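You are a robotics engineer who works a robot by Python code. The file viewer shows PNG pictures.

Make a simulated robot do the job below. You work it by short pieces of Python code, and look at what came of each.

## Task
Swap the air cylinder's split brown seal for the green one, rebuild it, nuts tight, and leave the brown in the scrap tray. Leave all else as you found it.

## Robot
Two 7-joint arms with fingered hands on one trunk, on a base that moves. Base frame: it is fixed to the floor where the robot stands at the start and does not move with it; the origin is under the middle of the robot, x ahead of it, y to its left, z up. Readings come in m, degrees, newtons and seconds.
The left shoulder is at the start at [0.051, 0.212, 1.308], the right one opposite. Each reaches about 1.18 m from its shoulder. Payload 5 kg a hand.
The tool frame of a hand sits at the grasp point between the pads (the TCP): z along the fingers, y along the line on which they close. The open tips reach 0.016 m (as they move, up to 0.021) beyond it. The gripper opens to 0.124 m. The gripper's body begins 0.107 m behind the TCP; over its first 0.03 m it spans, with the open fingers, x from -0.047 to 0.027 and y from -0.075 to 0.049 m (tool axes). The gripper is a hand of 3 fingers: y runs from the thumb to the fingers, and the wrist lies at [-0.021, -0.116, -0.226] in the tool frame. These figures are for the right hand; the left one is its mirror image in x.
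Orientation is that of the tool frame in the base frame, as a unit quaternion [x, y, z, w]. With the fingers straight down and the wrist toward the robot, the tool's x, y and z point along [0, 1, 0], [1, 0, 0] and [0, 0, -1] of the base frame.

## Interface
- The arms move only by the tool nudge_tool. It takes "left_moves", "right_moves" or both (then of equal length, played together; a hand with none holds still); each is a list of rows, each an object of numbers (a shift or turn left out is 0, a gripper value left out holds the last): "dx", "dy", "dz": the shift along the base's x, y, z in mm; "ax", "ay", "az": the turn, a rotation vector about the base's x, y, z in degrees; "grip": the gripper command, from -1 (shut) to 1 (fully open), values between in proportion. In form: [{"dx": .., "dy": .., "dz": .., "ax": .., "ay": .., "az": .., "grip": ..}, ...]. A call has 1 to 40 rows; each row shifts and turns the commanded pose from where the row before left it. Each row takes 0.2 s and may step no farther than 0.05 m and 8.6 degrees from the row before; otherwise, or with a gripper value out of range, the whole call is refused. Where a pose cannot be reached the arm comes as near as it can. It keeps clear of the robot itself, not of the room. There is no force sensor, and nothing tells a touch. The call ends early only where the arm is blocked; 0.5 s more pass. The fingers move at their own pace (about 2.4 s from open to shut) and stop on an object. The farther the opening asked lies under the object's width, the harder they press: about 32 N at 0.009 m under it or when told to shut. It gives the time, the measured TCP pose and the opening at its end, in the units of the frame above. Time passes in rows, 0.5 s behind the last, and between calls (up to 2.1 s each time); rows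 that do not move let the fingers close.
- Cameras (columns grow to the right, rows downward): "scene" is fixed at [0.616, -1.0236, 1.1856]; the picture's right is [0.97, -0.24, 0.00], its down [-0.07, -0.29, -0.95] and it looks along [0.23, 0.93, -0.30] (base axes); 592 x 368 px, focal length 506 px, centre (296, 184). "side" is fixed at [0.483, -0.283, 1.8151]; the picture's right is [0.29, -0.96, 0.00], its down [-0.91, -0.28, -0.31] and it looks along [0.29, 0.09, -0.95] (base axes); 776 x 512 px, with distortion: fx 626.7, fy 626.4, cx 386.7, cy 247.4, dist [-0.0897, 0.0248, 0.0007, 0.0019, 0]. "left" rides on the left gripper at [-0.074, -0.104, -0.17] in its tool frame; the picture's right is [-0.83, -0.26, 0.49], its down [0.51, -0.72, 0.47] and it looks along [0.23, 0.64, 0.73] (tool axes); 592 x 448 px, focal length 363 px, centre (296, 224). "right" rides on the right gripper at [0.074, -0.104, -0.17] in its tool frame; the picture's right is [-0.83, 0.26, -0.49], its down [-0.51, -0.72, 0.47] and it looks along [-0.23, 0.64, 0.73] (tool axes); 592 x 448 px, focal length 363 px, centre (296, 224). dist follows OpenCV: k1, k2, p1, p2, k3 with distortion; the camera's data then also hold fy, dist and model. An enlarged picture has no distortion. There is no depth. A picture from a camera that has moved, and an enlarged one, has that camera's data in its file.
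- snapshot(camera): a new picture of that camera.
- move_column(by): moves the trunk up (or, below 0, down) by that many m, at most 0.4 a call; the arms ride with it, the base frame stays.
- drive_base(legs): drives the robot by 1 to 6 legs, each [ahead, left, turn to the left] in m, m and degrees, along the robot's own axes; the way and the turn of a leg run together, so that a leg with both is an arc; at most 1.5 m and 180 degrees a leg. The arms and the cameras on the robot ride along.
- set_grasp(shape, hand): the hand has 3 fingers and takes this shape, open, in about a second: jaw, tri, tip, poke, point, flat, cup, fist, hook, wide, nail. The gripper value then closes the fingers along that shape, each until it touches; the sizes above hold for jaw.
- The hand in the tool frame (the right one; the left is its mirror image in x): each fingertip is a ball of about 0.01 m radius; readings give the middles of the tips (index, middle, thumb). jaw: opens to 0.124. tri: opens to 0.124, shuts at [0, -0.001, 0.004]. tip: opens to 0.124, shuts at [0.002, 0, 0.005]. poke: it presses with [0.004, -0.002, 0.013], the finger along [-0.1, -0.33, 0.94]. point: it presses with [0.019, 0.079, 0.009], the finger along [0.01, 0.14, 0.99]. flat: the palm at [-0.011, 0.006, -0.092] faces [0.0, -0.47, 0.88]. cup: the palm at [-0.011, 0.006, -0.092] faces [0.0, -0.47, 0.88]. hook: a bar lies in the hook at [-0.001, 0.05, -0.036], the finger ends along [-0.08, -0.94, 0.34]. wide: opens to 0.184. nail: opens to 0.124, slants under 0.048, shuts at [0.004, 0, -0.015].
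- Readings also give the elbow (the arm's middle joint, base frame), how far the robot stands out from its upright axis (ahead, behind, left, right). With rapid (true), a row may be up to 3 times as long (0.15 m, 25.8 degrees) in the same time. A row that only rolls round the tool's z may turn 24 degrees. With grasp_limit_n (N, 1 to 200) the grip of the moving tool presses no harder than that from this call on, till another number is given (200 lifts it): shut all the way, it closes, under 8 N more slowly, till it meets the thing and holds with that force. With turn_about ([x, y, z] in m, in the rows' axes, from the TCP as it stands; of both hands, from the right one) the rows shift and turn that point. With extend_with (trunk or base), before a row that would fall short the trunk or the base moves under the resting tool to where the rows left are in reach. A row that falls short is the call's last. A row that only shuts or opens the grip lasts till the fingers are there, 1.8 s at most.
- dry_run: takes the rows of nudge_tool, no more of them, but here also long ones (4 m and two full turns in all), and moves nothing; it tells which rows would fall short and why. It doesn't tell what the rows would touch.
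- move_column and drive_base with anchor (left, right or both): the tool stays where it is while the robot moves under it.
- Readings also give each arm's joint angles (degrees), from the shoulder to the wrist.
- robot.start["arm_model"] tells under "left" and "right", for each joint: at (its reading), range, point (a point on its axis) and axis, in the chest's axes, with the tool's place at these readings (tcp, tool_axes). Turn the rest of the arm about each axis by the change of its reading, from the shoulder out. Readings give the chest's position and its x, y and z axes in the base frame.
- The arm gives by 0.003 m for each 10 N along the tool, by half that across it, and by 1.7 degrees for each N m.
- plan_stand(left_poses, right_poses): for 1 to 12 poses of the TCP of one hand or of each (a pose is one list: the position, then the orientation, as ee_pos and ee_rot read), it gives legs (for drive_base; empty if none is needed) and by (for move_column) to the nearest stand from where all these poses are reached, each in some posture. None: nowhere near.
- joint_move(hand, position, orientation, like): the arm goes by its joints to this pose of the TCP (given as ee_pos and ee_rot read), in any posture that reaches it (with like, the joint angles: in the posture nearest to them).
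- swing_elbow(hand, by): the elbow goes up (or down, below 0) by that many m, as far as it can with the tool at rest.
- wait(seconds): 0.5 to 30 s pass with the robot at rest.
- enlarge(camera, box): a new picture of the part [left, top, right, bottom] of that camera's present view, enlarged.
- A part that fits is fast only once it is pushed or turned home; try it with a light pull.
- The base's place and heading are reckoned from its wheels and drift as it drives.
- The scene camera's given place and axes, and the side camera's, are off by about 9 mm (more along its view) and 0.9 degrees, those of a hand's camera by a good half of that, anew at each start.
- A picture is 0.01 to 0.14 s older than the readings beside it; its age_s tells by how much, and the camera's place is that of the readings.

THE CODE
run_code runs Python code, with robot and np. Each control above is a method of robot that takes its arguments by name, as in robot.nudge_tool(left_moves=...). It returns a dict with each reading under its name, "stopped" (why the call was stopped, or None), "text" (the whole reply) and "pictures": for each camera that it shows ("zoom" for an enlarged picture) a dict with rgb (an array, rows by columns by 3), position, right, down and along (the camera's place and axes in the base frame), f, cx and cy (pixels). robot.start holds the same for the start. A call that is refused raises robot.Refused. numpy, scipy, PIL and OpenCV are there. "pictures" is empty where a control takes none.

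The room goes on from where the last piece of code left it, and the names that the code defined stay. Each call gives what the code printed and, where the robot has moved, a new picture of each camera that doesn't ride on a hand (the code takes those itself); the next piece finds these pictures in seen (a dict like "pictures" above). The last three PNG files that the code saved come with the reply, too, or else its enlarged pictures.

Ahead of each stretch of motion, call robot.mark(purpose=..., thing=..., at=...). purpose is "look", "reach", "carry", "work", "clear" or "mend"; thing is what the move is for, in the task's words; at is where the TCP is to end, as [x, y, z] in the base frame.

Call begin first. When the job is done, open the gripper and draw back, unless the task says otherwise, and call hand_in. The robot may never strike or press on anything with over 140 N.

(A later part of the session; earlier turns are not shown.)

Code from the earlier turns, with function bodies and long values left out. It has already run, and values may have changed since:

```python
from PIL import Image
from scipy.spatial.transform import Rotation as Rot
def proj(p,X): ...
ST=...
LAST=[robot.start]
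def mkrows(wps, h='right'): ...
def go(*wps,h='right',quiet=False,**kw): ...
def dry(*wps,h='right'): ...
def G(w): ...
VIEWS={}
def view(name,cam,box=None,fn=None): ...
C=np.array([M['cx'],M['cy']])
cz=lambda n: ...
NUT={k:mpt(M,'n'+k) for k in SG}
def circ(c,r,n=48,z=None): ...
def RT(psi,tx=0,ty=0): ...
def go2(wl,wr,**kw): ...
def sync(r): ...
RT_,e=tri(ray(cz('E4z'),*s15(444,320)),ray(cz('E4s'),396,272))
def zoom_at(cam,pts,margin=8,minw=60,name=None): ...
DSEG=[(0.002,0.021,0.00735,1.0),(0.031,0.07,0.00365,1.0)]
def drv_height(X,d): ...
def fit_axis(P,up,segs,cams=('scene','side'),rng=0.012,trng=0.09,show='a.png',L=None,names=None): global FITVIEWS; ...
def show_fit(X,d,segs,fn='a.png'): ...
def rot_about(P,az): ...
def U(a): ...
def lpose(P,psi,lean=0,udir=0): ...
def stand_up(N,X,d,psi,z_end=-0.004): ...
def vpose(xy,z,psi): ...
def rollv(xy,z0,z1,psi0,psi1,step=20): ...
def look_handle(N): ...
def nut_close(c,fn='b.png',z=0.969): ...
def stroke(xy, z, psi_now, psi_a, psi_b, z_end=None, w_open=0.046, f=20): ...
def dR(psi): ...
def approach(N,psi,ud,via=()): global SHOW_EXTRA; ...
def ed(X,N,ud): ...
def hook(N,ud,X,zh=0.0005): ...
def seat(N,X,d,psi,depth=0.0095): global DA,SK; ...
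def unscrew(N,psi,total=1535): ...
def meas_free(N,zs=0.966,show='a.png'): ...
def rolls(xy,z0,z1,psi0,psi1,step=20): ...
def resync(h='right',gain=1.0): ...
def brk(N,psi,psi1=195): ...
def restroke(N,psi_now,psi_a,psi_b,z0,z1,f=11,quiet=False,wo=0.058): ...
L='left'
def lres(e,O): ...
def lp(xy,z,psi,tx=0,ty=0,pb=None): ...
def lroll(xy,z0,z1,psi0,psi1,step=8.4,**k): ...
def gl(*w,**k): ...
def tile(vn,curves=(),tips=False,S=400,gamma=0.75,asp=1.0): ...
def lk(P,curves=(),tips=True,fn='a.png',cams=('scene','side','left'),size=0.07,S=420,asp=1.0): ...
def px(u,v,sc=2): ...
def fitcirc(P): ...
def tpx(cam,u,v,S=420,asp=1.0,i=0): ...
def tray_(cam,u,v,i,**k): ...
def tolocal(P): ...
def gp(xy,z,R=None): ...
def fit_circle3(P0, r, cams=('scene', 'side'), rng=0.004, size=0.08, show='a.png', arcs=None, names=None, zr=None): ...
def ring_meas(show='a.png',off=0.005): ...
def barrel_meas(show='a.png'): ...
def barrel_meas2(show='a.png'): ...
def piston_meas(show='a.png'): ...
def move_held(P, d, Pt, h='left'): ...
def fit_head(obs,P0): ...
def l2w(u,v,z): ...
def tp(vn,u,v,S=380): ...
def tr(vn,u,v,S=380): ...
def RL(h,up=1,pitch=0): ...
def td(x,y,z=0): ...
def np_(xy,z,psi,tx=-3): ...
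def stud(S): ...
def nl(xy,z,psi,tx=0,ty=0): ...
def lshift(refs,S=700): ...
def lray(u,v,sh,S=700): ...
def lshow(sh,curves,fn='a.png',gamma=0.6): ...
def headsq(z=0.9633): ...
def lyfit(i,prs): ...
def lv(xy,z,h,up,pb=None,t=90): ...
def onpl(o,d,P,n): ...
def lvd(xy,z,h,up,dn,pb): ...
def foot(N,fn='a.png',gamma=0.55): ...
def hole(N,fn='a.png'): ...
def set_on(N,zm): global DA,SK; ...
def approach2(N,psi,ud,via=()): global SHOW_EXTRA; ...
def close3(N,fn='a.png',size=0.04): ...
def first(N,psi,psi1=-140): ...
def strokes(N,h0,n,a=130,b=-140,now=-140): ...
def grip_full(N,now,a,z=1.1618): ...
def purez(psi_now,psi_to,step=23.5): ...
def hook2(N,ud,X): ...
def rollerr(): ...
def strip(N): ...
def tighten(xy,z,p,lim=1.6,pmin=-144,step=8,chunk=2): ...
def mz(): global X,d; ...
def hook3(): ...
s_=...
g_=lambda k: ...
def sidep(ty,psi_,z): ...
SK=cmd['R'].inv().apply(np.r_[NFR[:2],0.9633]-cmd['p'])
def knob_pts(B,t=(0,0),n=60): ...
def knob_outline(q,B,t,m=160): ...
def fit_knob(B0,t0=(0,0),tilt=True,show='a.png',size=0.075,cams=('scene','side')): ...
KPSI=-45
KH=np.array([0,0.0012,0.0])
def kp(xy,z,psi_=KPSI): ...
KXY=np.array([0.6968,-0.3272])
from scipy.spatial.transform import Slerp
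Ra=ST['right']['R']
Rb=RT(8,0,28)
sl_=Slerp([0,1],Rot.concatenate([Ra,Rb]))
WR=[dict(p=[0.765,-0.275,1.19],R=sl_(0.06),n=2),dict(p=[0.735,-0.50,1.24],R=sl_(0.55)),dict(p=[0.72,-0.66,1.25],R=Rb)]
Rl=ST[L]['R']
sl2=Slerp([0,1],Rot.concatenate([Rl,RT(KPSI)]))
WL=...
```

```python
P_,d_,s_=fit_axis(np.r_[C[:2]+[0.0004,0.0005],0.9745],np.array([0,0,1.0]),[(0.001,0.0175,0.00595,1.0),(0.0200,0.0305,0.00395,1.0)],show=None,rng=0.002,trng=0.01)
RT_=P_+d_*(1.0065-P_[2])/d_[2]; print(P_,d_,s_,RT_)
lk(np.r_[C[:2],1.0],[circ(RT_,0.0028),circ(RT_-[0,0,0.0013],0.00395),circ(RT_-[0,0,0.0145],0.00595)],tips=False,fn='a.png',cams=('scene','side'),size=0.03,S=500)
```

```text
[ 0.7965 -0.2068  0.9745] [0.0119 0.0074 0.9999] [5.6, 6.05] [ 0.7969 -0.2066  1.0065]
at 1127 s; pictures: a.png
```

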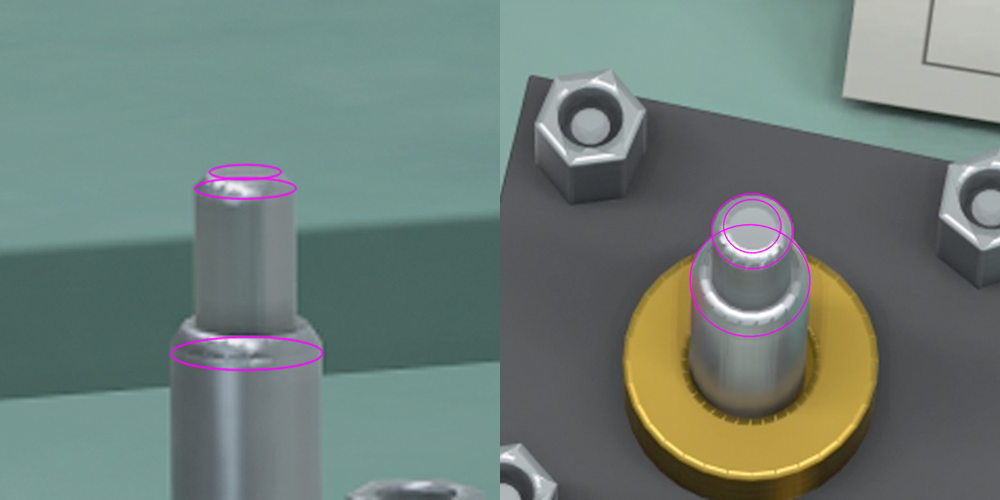

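```python
RODT=RT_.copy()
resync('left',0.8)
go(dict(**kp(KXY+[0.0003,0.0008],0.8395),g=G(0.046),n=3),dict(g=-1),dict(n=1),h=L,grasp_limit_n=22)
lk(np.r_[KXY,0.835],[],tips=False,fn='a.png',size=0.08)
```

```text
t=1129.7 pos=[ 0.6967 -0.3243  0.8389] err_mm=[ 0.4485  1.2515 -0.6   ] yaw=-45.1 roterr=[ 0.42  0.18 -0.08] w=0.0188 stopped=None
   tips [[-11.6, 18.9, 4.4], [12.2, 16.4, 3.0], [1.4, -23.6, 3.0]]
at 1130 s; pictures: scene, side, a.png
```

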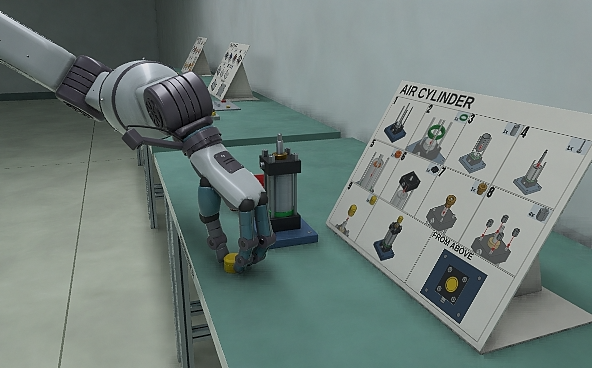

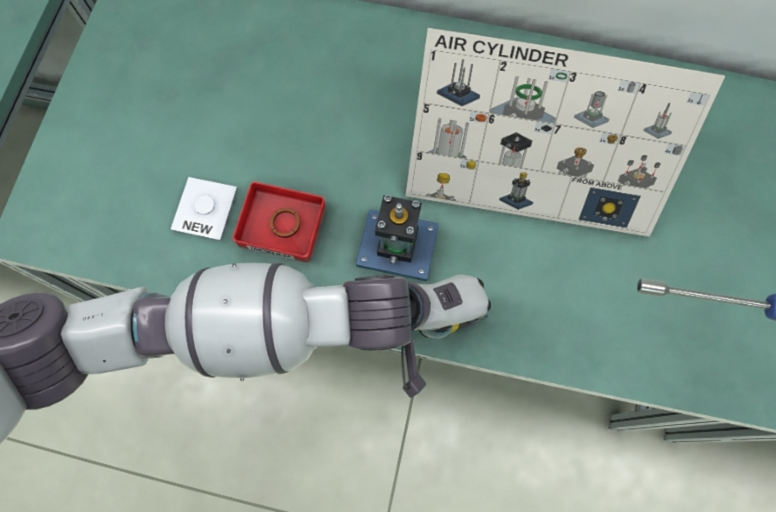

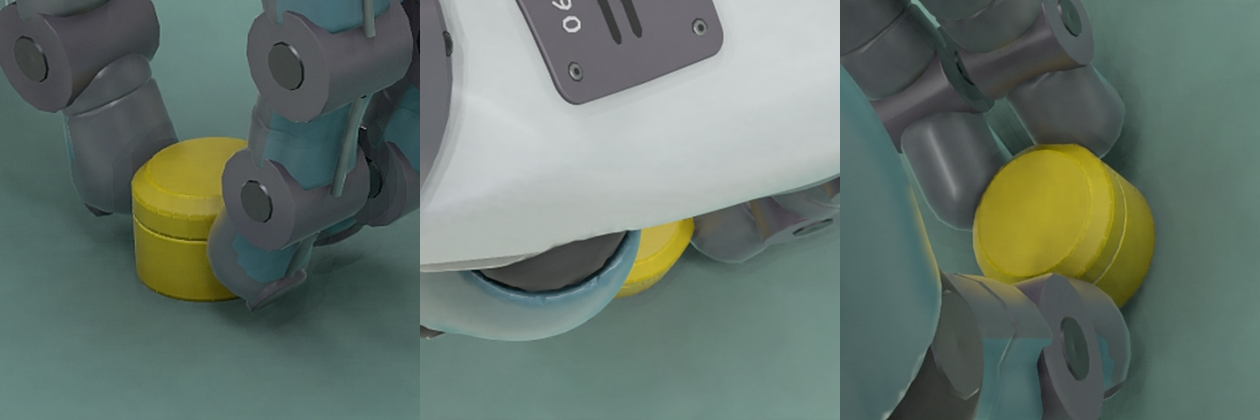

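```python
robot.mark(purpose='carry',thing='yellow knob',at=[0.797,-0.206,1.029])
Wk=[dict(d=[0,0,0.012]),kp([0.703,-0.318],0.94),kp([0.725,-0.29],1.02),kp([0.765,-0.243],1.048),dict(**kp(RODT[:2],1.042),v=25),dict(**kp(RODT[:2],1.030),n=2),dict(n=1)]
dry(*Wk,kp(RODT[:2],1.004),kp(RODT[:2],1.07),h=L)
```

```text
every row is in reach
left fingertips at the last pose, as now bent (base frame): [[0.8, -0.227, 1.065], [0.816, -0.208, 1.066], [0.78, -0.187, 1.067]]
at 1130 s; pictures: scene, side
```

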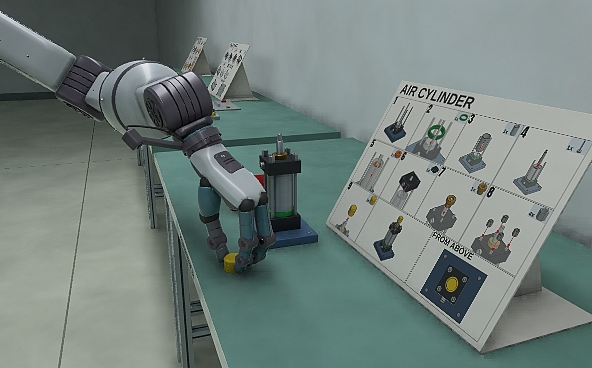

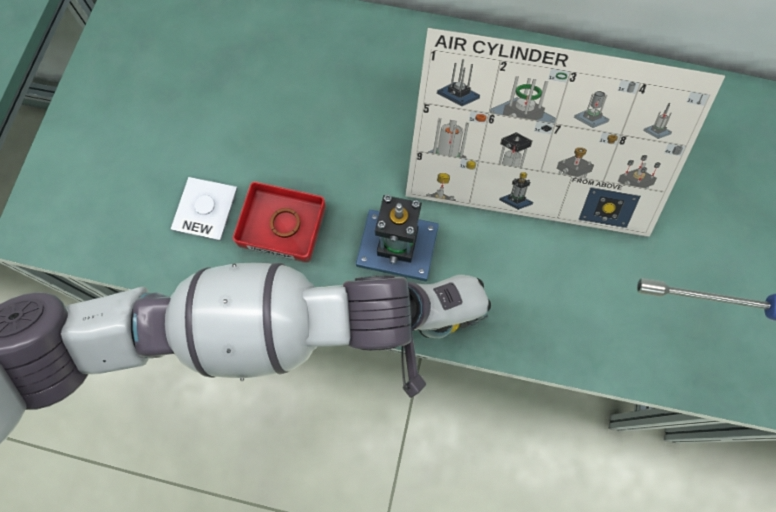

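```python
go(*Wk,h=L)
KEXTRA=[circ(RODT,0.00395)]
KB,kt=fit_knob(np.r_[RODT[:2],1.0135],show='b.png'); print(((KB-RODT)*1000).round(2))
lk(np.r_[RODT[:2],1.015],[],tips=False,fn='a.png',size=0.08)
```

```text
t=1132.7 pos=[ 0.7965 -0.2041  1.0288] err_mm=[ 0.4715  1.602  -1.2   ] yaw=-45.1 roterr=[ 0.42  0.18 -0.08] w=0.0164 stopped=None
   tips [[-13.7, 16.3, 6.5], [12.2, 16.4, 3.0], [-0.4, -22.8, 4.2]]
knob bottom [ 0.7951 -0.2046  1.0119] tilt [-1.4 -2.8] score [0.31 0.07]
[-1.79  1.99  5.36]
at 1133 s; pictures: scene, side, b.png, a.png
```

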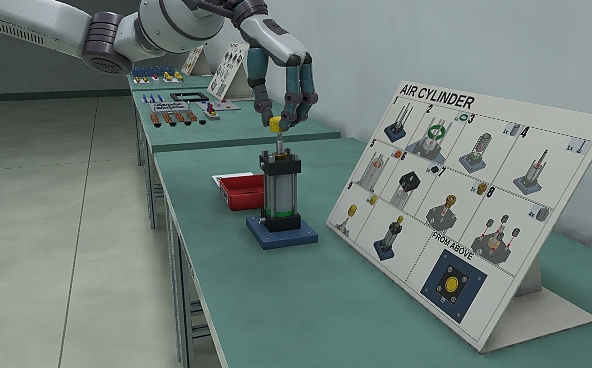

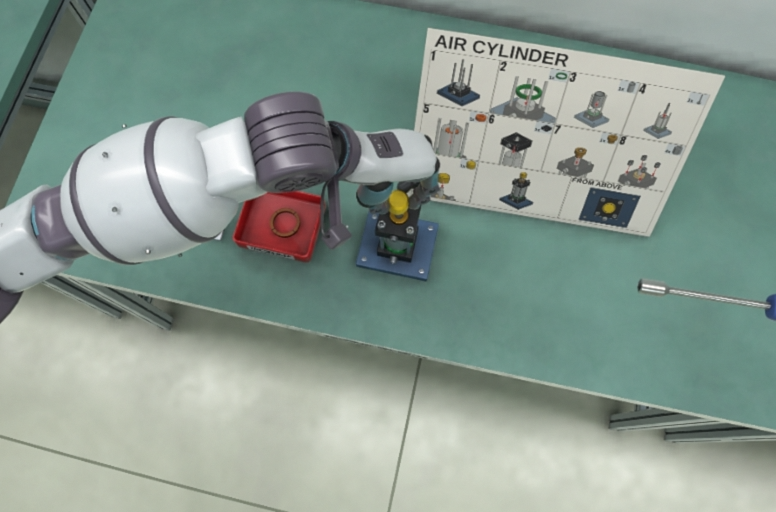

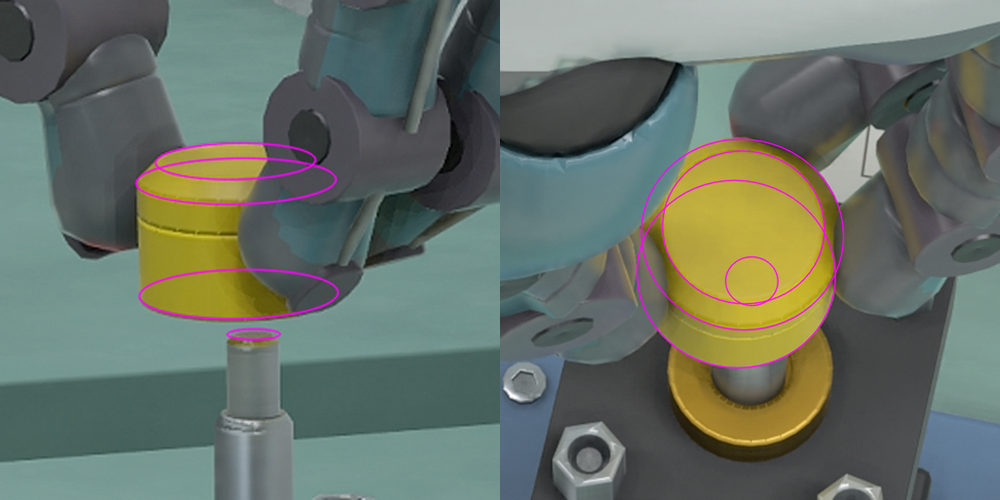

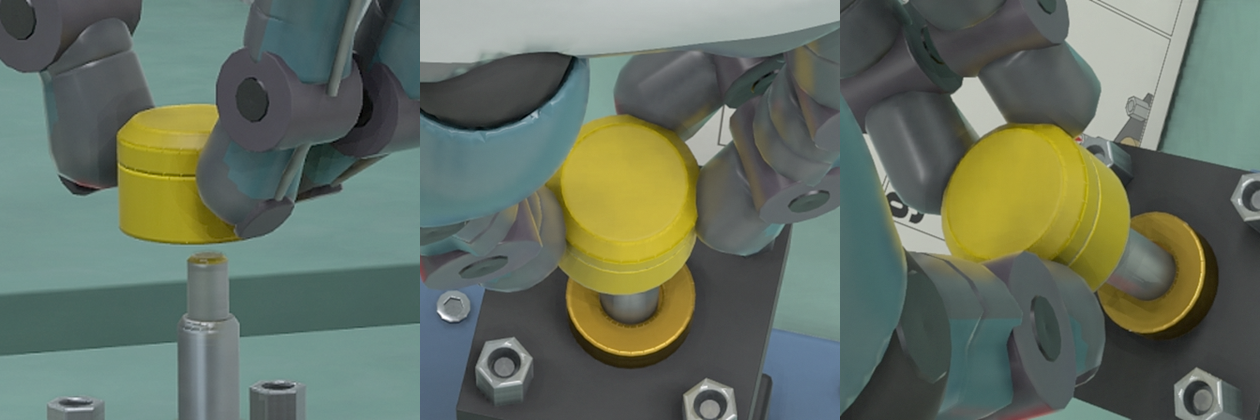

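```python
def knob_move(KB,kt,Pt,lev=1.0):
    Q=Rot.from_rotvec(-np.array([-kt[1],kt[0],0])*lev); c=ST[L]
    return dict(p=Pt+Q.apply(c['p']-KB),R=Q*c['R'])
go(dict(**knob_move(KB,kt,RODT+[0,0,0.002],0.8),n=3),h=L)
KB,kt=fit_knob(np.r_[RODT[:2],1.0085],show='b.png',size=0.055); print(((KB-RODT)*1000).round(2))
```

```text
t=1133.6 pos=[ 0.7978 -0.207   1.0262] err_mm=[-0.3805 -0.0147 -0.451 ] yaw=-45.1 roterr=[ 0.38  0.06 -0.08] w=0.0163 stopped=None
   tips [[-13.8, 18.1, 5.8], [12.2, 16.4, 3.0], [-0.4, -22.8, 4.2]]
knob bottom [ 0.7958 -0.2073  1.0086] tilt [ 0.  -0.8] score [0.23 0.08]
[-1.07 -0.73  2.1 ]
at 1134 s; pictures: scene, side, b.png
```

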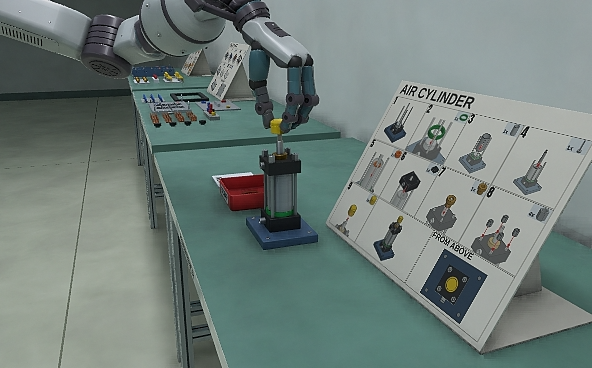

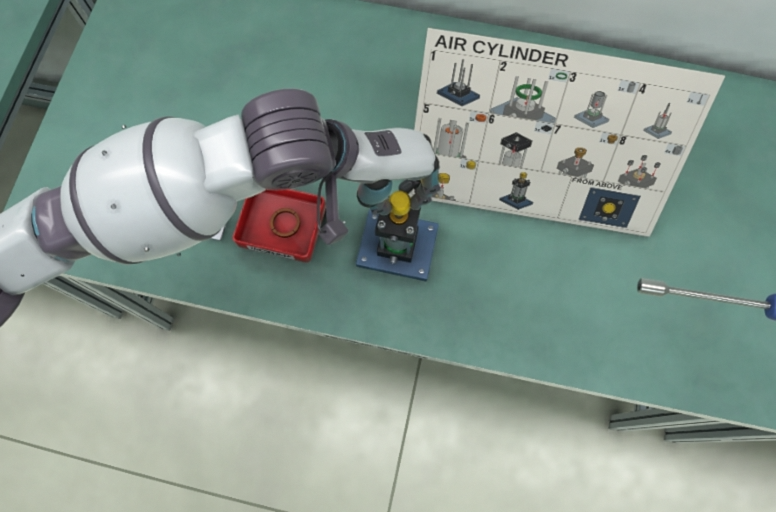

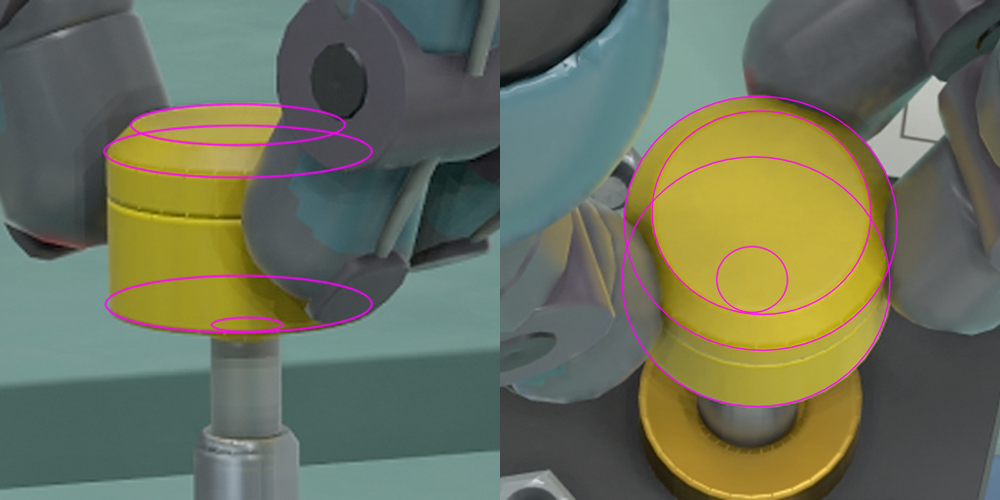

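```python
robot.mark(purpose='work',thing='yellow knob',at=[0.798,-0.206,1.009])
go(dict(d=[0.001,0.0008,-0.0005]),dict(d=[0,0,-0.0065],n=4),h=L)
KB,kt=fit_knob(np.r_[RODT[:2],1.002],show='b.png',size=0.055); print(((KB-RODT)*1000).round(2))
```

```text
t=1135.1 pos=[ 0.8003 -0.2064  1.0197] err_mm=[ 1.1195 -0.2147  0.049 ] yaw=-45.1 roterr=[ 0.38  0.06 -0.08] w=0.0164 stopped=None
   tips [[-13.8, 18.1, 5.8], [11.9, 14.8, 3.8], [-0.4, -22.8, 4.2]]
knob bottom [ 0.7975 -0.2063  1.0017] tilt [ 0.  -0.7] score [0.27 0.05]
[ 0.64  0.23 -4.8 ]
at 1135 s; pictures: scene, side, b.png
```

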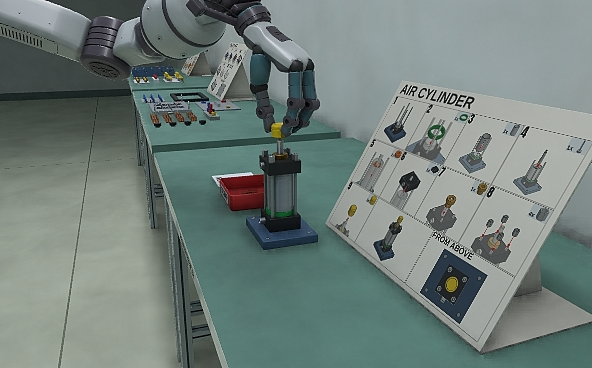

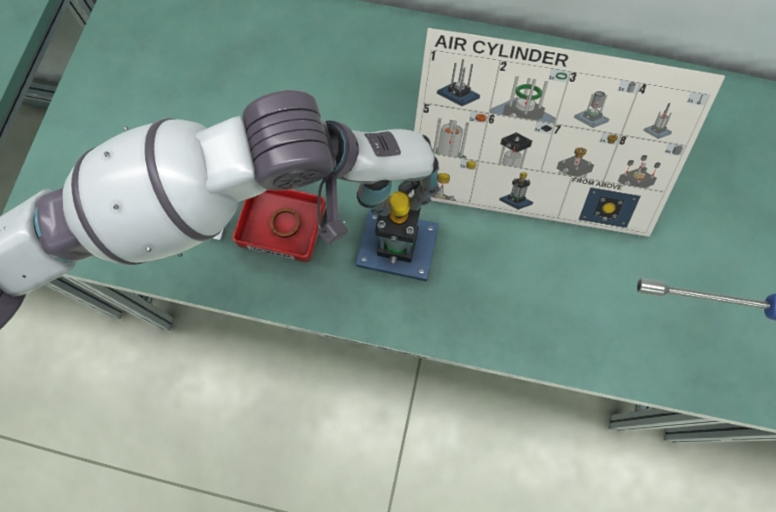

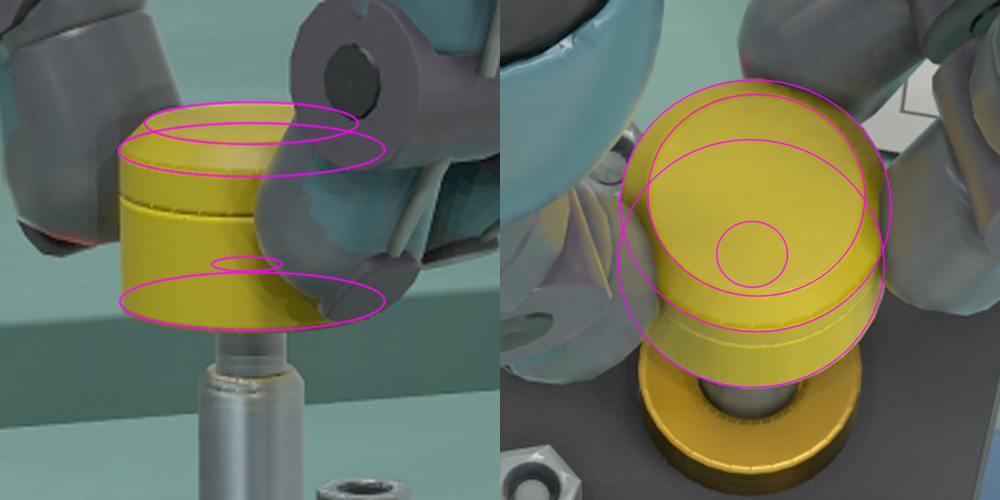

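```python
go(dict(d=[-0.0006,-0.0002,-0.0105],n=5),h=L,grasp_limit_n=30)
KB,kt=fit_knob(np.r_[RODT[:2],0.994],show='b.png',size=0.055); print(((KB-RODT)*1000).round(2))
```

```text
t=1136.5 pos=[ 0.7986 -0.2058  1.0117] err_mm=[0.0195 0.5853 2.549 ] yaw=-45.1 roterr=[ 0.27  0.01 -0.08] w=0.0155 stopped=None
   tips [[-13.7, 17.9, 6.6], [11.9, 14.8, 3.8], [-1.4, -22.9, 3.4]]
knob bottom [ 0.7969 -0.2063  0.9945] tilt [-0.8 -1. ] score [ 0.27 -0.01]
[  0.03   0.26 -12.02]
at 1137 s; pictures: scene, side, b.png
```

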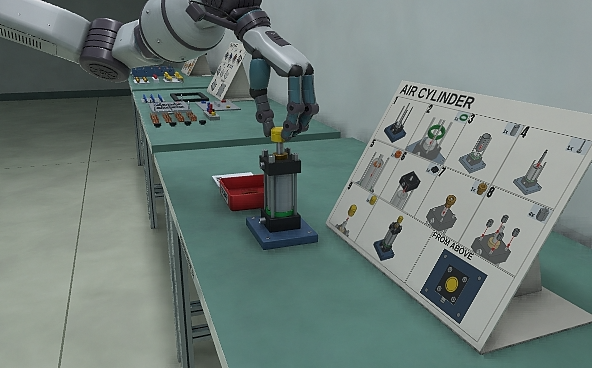

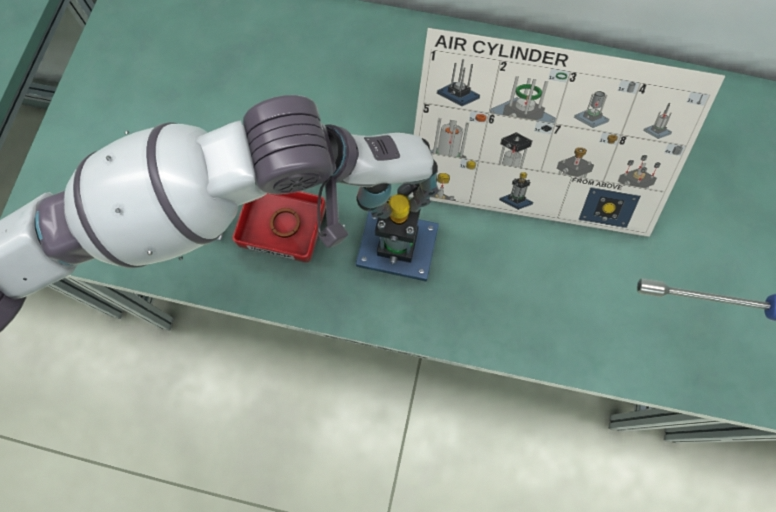

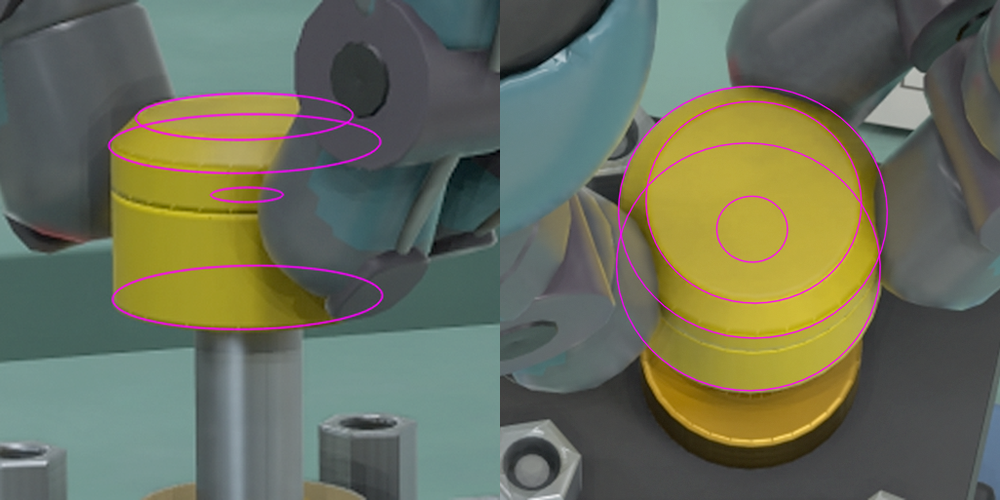

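```python
go(dict(d=[0,0,-0.0065],n=4),dict(n=1),h=L)
KB,kt=fit_knob(np.r_[RODT[:2],0.993],show='b.png',size=0.055); print(((KB-RODT)*1000).round(2))
print([(k,v.get('camera'),round(float(v['f']))) for k,v in list(VIEWS.items())[:16]])
```

```text
t=1137.6 pos=[ 0.7985 -0.2061  1.0108] err_mm=[-0.0805  0.2853  8.149 ] yaw=-45.1 roterr=[ 0.04 -0.33 -0.07] w=0.0153 stopped=None
   tips [[-13.7, 17.9, 6.6], [11.9, 14.8, 3.8], [-1.2, -23.0, 2.8]]
knob bottom [ 0.7968 -0.2067  0.9945] tilt [-0.8 -1.2] score [ 0.27 -0.  ]
[ -0.11  -0.1  -12.03]
[('zd1', None, 2789), ('zs1', None, 3001), ('zs2', None, 3001), ('zr', None, 1017), ('tipsR_scene0', None, 1575), ('tipsL_side0', None, 2204), ('tipsL_scene0', None, 2658), ('tipsR_side0', None, 1884), ('h1', None, 4770), ('h1a', None, 1791), ('h1b', None, 1343), ('tipsR_scene1', None, 1550), ('h2', None, 542), ('sd2', None, 2289), ('sc2', None, 2302), ('h2a', None, 986)]
at 1138 s; pictures: scene, side, b.png
```

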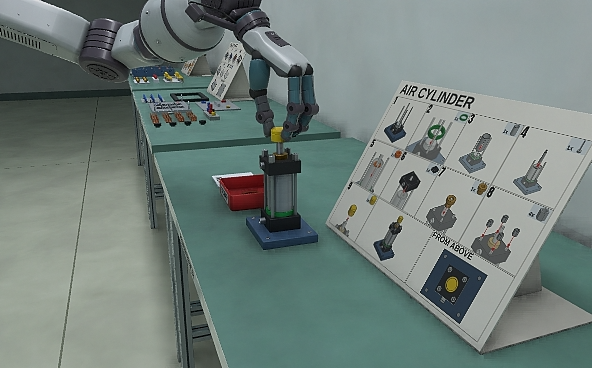

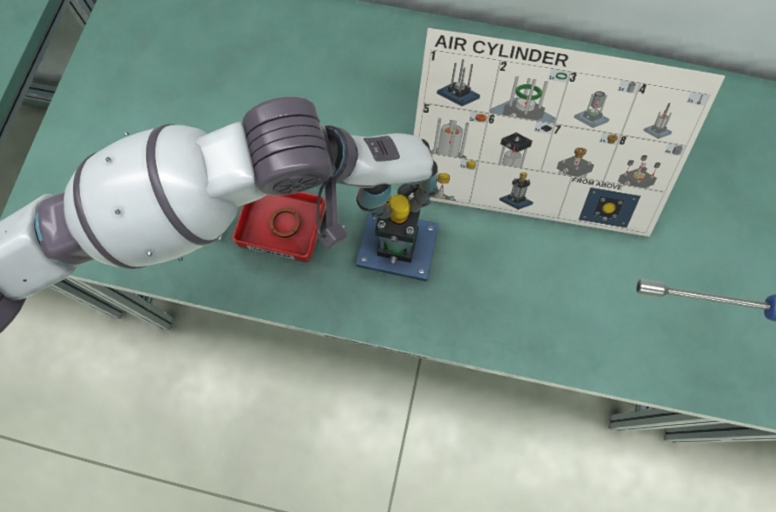

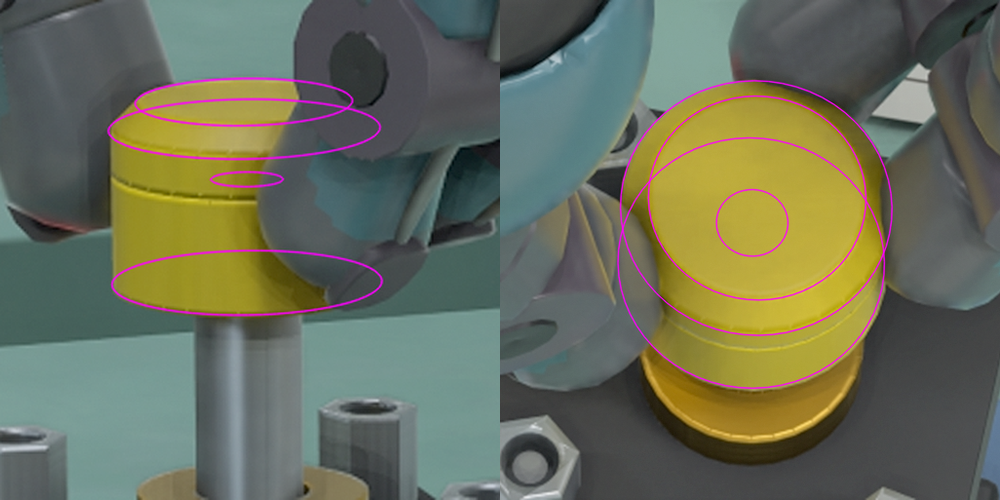

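```python
from PIL import ImageDraw
def crop_over(vn,P,curves,half=0.03,S=500):
    q=cz(vn); c_=proj(q,np.array([P]))[0]; hp=half*VIEWS[vn]['f']/np.linalg.norm(P-np.array(VIEWS[vn]['position']))
    im=Image.fromarray((255*(VIEWS[vn]['rgb']/255.)**0.7).astype('uint8')).transform((S,S),Image.EXTENT,(c_[0]-hp,c_[1]-hp,c_[0]+hp,c_[1]+hp),Image.BICUBIC); dr=ImageDraw.Draw(im)
    for cv in curves:
        uv=(proj(q,cv)-(c_-hp))*S/(2*hp); dr.line([tuple(u) for u in uv],fill=(255,0,255))
    return np.asarray(im)
cv=[np.vstack([c_,c_[:1]]) for c_ in knob_pts(KB,(0,0))[1:]]+[circ(NUT[k],0.0048) for k in NUT]
Pc=np.r_[RODT[:2],0.995]
zoom_at('scene',[Pc],minw=80,name='now')
Image.fromarray(np.hstack([crop_over(v,Pc,cv,0.035) for v in ('zs1','zs2','now')])).save('a.png')
```

```text
at 1138 s; pictures: a.png
```

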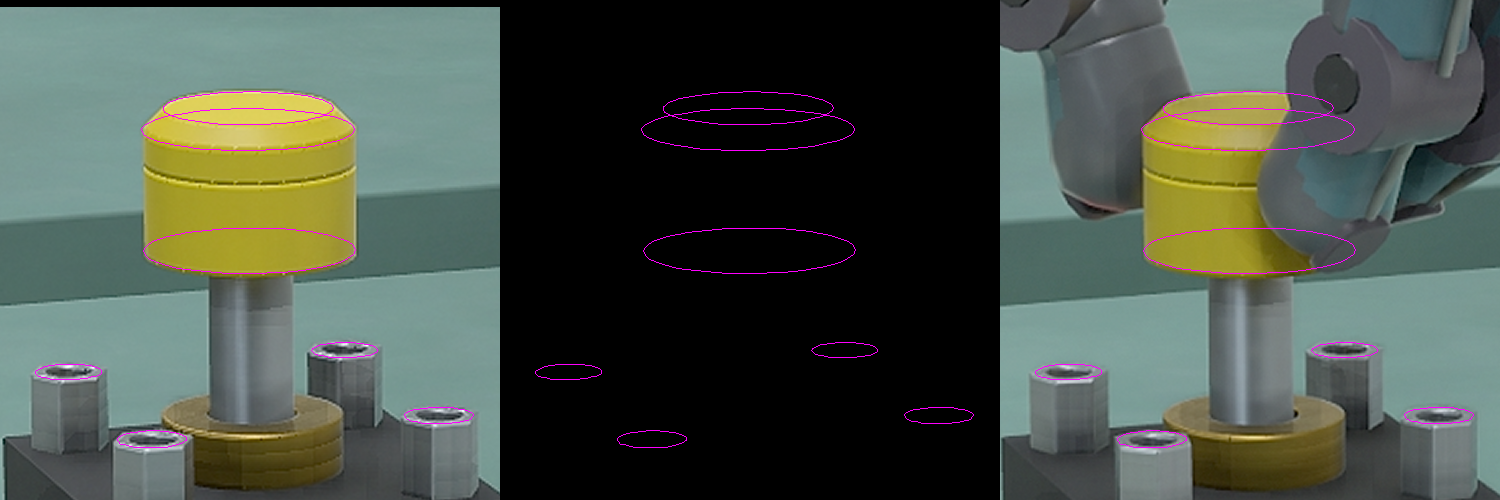

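```python
go(dict(d=[0,0,0.009],n=2),dict(d=[0,0,0.008],n=3),h=L)
KB2,kt2=fit_knob(np.r_[RODT[:2],1.001],show='b.png',size=0.065); print(((KB2-RODT)*1000).round(2))
```

```text
t=1139.1 pos=[ 0.7994 -0.2056  1.0185] err_mm=[ 0.8195  0.7853 -1.151 ] yaw=-44.9 roterr=[ 0.32 -0.09  0.07] w=0.0141 stopped=None
   tips [[-13.1, 18.7, 6.1], [12.6, 15.4, 4.9], [0.3, -23.2, 2.8]]
knob bottom [ 0.7974 -0.2066  1.0013] tilt [ 0.  -1.4] score [0.25 0.06]
[ 0.52 -0.1  -5.21]
at 1139 s; pictures: scene, side, b.png
```

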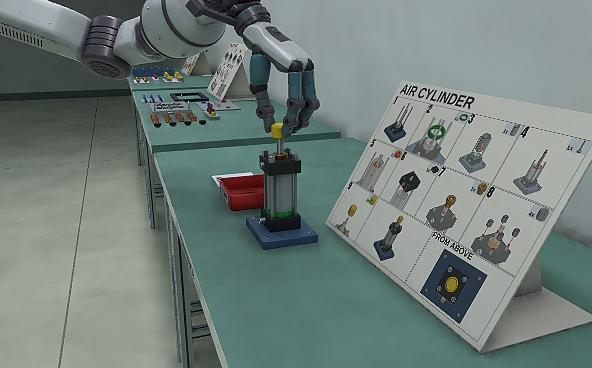

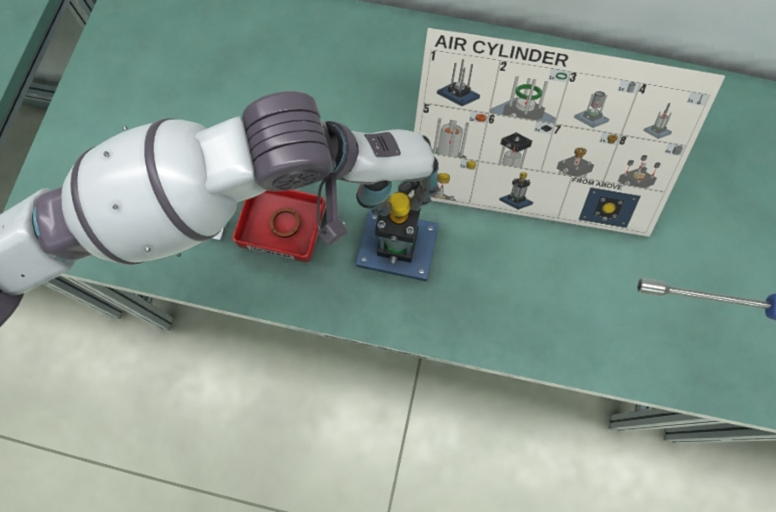

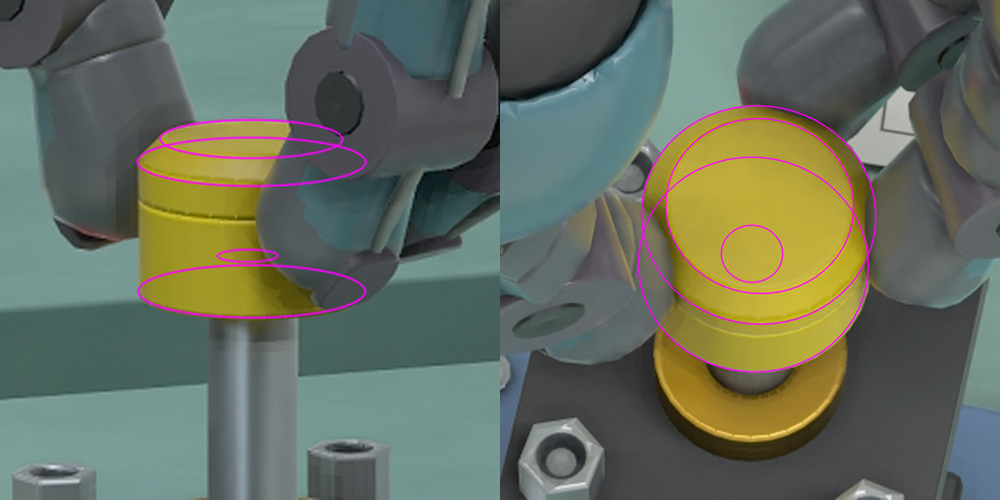

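```python
go(dict(d=[-0.0004,0,-0.0115],n=4),h=L)
KB2,kt2=fit_knob(np.r_[RODT[:2],0.9945],show='b.png',size=0.065)
print({k:robot.start[k] for k in robot.start if k.startswith('left_') or k.startswith('right_ee')})
print(LAST[0]['text'])
```

```text
t=1140.4 pos=[ 0.7986 -0.2061  1.0112] err_mm=[0.4195 0.2853 3.049 ] yaw=-45.1 roterr=[ 0.21 -0.14 -0.08] w=0.016 stopped=None
   tips [[-12.7, 17.5, 5.6], [12.5, 14.3, 4.9], [1.1, -23.1, 3.0]]
knob bottom [ 0.7971 -0.2057  0.9946] tilt [-0.4 -1.2] score [ 0.26 -0.  ]
{'left_ee_pos': [0.7419, 0.1867, 1.0743], 'left_ee_rot': [0.707, 0.707, 0.0, 0.0], 'left_grip_width': 0.1235, 'left_shape': 'jaw', 'left_fingertips': [[-0.0092, 0.0703, 0.0043], [0.0161, 0.0705, 0.0048], [0.0, -0.0711, 0.0022]], 'left_joint angles': [73.8, 41.7, -43.1, 111.9, 41.4, -93.3, 46.3], 'left_elbow': [0.3634, 0.5111, 1.1051], 'right_ee_pos': [0.5886, -0.4557, 1.0272], 'right_ee_rot': [0.707, 0.707, 0.0, 0.0]}
clock: 1140.4
left_ee_pos: [0.7986, -0.2061, 1.0112]
left_ee_rot: [0.924, 0.382, -0.015, 0.013]
left_grip_width: 0.016
left_shape: tri
left_fingertips: [[-0.0127, 0.0175, 0.0056], [0.0125, 0.0143, 0.0049], [0.0011, -0.0231, 0.003]]
left_joint angles: [85.3, 9.2, -61.7, 79.5, 52.5, -69.8, 15.9]
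left_elbow: [0.4945, 0.2567, 1.1226]
right_ee_pos: [0.7183, -0.6584, 1.2506]
right_ee_rot: [0.636, 0.733, 0.161, -0.181]
right_grip_width: 0.0257
right_shape: tri
right_fingertips: [[0.0129, 0.02, 0.0051], [-0.0114, 0.0212, 0.0042], [0.0008, -0.0251, 0.0029]]
right_joint angles: [121.8, 74.0, -88.4, 61.1, 122.8, -75.0, -12.9]
right_elbow: [0.2103, -0.663, 1.3444]
left joints allow a turn about the tool's z of: [90.0, -140.0]
trunk travel left (down, up): [-0.496, 0.067]
robot x, y, heading: [-0.0002, 0.0032, -0.6]
stands out: [0.861, 0.26, 0.348, 0.877]
chest position: [0.0335, 0.0009, 1.316]
chest axes: [[0.9391, -0.0065, -0.3436], [0.0069, 1.0, 0.0], [0.3436, -0.0024, 0.9391]]
at 1140 s; pictures: scene, side, b.png
```

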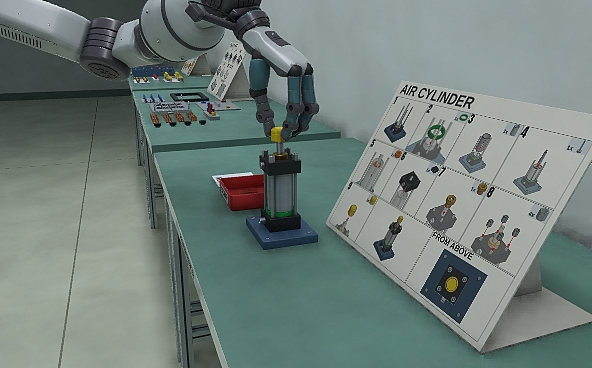

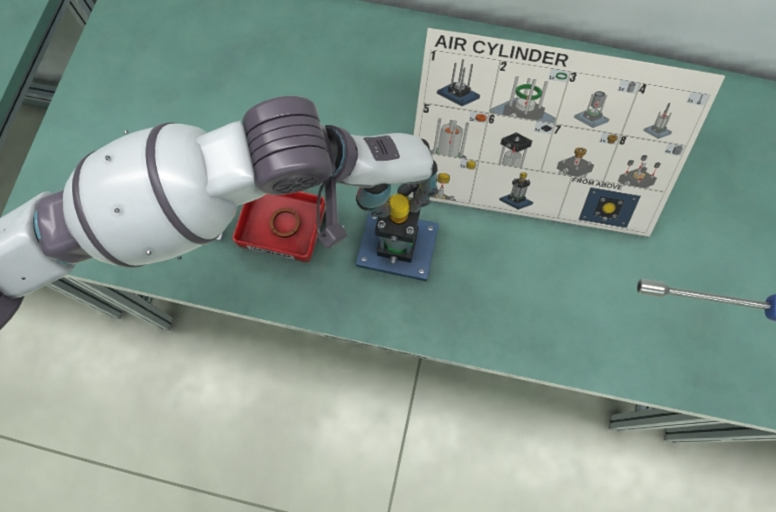

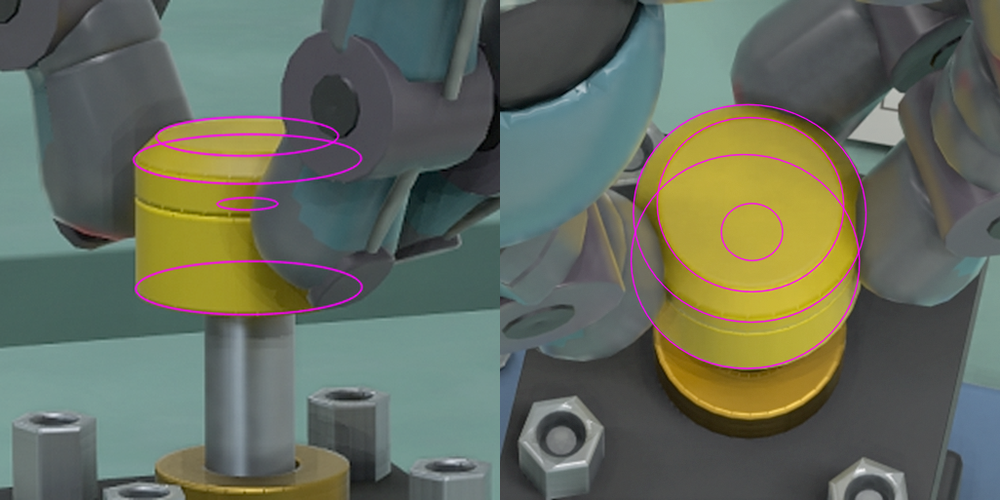

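```python
robot.mark(purpose='clear',thing='yellow knob',at=[0.47,0.32,1.15])
c_=ST[L]['p'].copy()
Wc=[dict(d=[0,0,0.0025],g=G(0.055)),dict(n=3,g=G(0.055)),dict(d=[0,0,0.025],g=G(0.07)),dict(p=[0.785,-0.185,1.08],R=RT(-42)),dict(p=[0.64,0.03,1.14],R=RT(-28),v=45,g=1),dict(p=[0.47,0.32,1.15],R=RT(-10),v=45)]
dry(*Wc,h=L)
```

```text
left hand would fall short: row 8 (row 8: joint 4 at its end (1 is at the shoulder); short by 0.024 m and 1.0 degrees; the last pose is in reach with the trunk moved by 0.05 m; with extend_with the robot looks for a place from which the rows are in reach)
left fingertips at the last pose, as now bent (base frame): [[0.486, 0.305, 1.144], [0.488, 0.331, 1.145], [0.448, 0.326, 1.147]]
at 1140 s; pictures: scene, side
```

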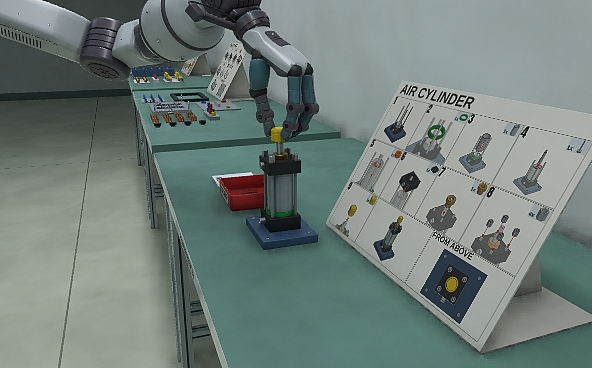

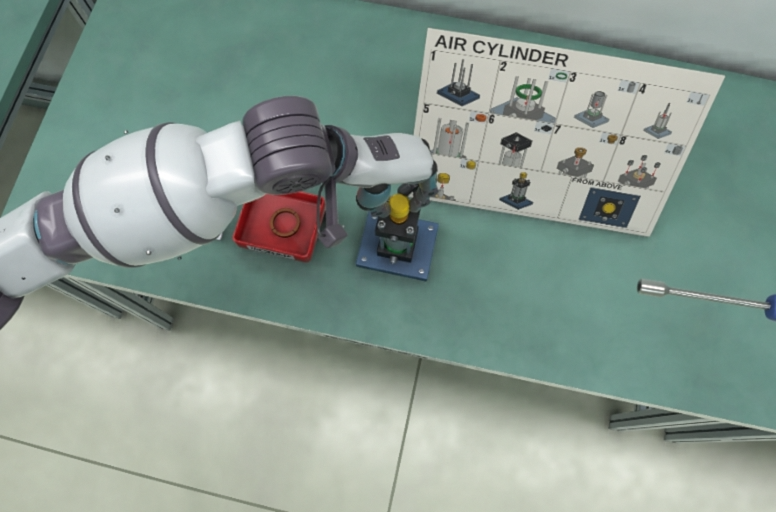

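```python
Wc[-2]=dict(p=[0.67,0.05,1.125],R=RT(-28),v=45,g=1); Wc[-1]=dict(p=[0.57,0.38,1.13],R=RT(-10),v=45)
robot.mark(purpose='clear',thing='yellow knob',at=[0.57,0.38,1.13])
rows,_=mkrows(Wc,L); t_=robot.dry_run(left_moves=rows)['text']; print(t_[:200])
if 'every row is in reach' in t_:
    go(*Wc,h=L)
    zoom_at('scene',[Pc],minw=80,name='now')
    Image.fromarray(np.hstack([crop_over(v,Pc,cv,0.035) for v in ('zs1','now')])).save('a.png')
```

```text
every row is in reach
left fingertips at the last pose, as now bent (base frame): [[0.586, 0.365, 1.124], [0.587, 0.391, 1.125], [0.548, 0.386, 1.127]]
t=1145.8 pos=[0.5703 0.3825 1.1319] err_mm=[0.3 2.5 1.9] yaw=-9.8 roterr=[ 0.16 -0.01  0.18] w=0.1228 stopped=None
   tips [[-12.9, 70.2, 5.1], [12.6, 71.5, 4.2], [-0.2, -71.8, 2.0]]
at 1146 s; pictures: scene, side, a.png
```

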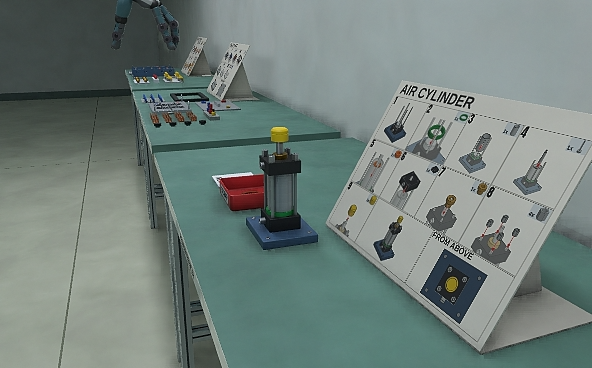

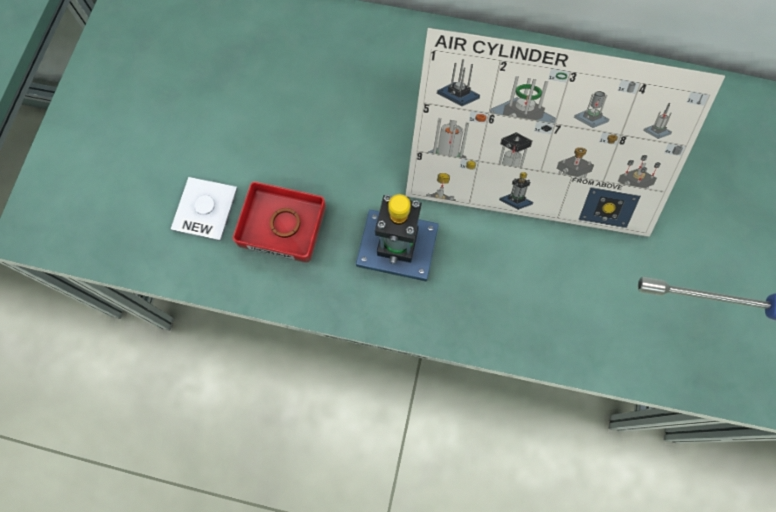

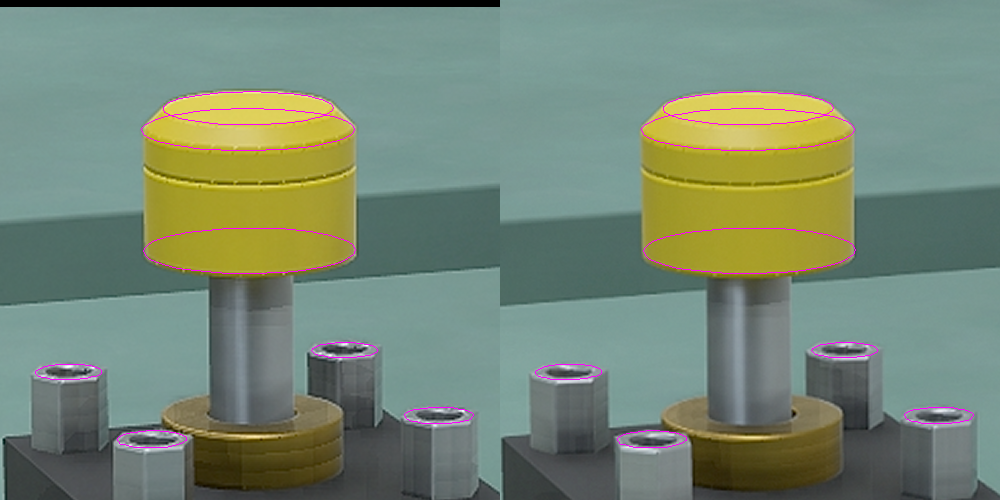

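```python
robot.mark(purpose='carry',thing='nut driver',at=[1.2295,-0.586,0.8465])
go(dict(p=[0.82,-0.50,1.20],R=RT(8,0,28),v=40))
r=robot.drive_base(legs=[[0.283,-0.347,0]]); print(r['stopped']); sync(r); print(r['text'])
view('Q1','right',[0,0,592,448]); Image.fromarray((255*(VIEWS['Q1']['rgb']/255.)**0.7).astype('uint8')).save('a.png')
```

```text
t=1147.4 pos=[ 0.8189 -0.4982  1.2025] err_mm=[-1.1  1.8  2.5] yaw=8.0 roterr=[ 0.08 -0.32  0.02] w=0.0254 stopped=None
   tips [[13.1, 19.5, 5.2], [-13.6, 21.0, 4.8], [0.1, -24.8, 2.7]]
None
clock: 1150.9
left_ee_pos: [0.8509, 0.0291, 1.1311]
left_ee_rot: [0.768, 0.64, 0.002, -0.002]
left_grip_width: 0.1228
left_shape: tri
left_fingertips: [[-0.0129, 0.0702, 0.0051], [0.0126, 0.0715, 0.0042], [-0.0002, -0.0718, 0.002]]
left_joint angles: [64.5, 87.1, -36.4, 129.5, 72.9, -66.6, 35.1]
left_elbow: [0.3914, 0.3401, 1.295]
right_ee_pos: [1.0903, -0.8556, 1.1994]
right_ee_rot: [0.64, 0.73, 0.161, -0.181]
right_grip_width: 0.0251
right_shape: tri
right_fingertips: [[0.0131, 0.0195, 0.0052], [-0.0136, 0.021, 0.0048], [0.0001, -0.0248, 0.0027]]
right_joint angles: [117.2, 65.0, -90.6, 69.2, 119.5, -60.6, -0.9]
right_elbow: [0.5509, -0.9814, 1.3382]
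trunk travel left (down, up): [-0.497, 0.067]
robot x, y, heading: [0.2781, -0.3456, -0.6]
stands out: [0.897, 0.26, 0.77, 0.753]
chest position: [0.3122, -0.3489, 1.3148]
chest axes: [[0.9391, -0.0149, -0.3434], [0.0164, 0.9999, 0.0013], [0.3433, -0.0069, 0.9392]]
at 1151 s; pictures: scene, side, a.png
```

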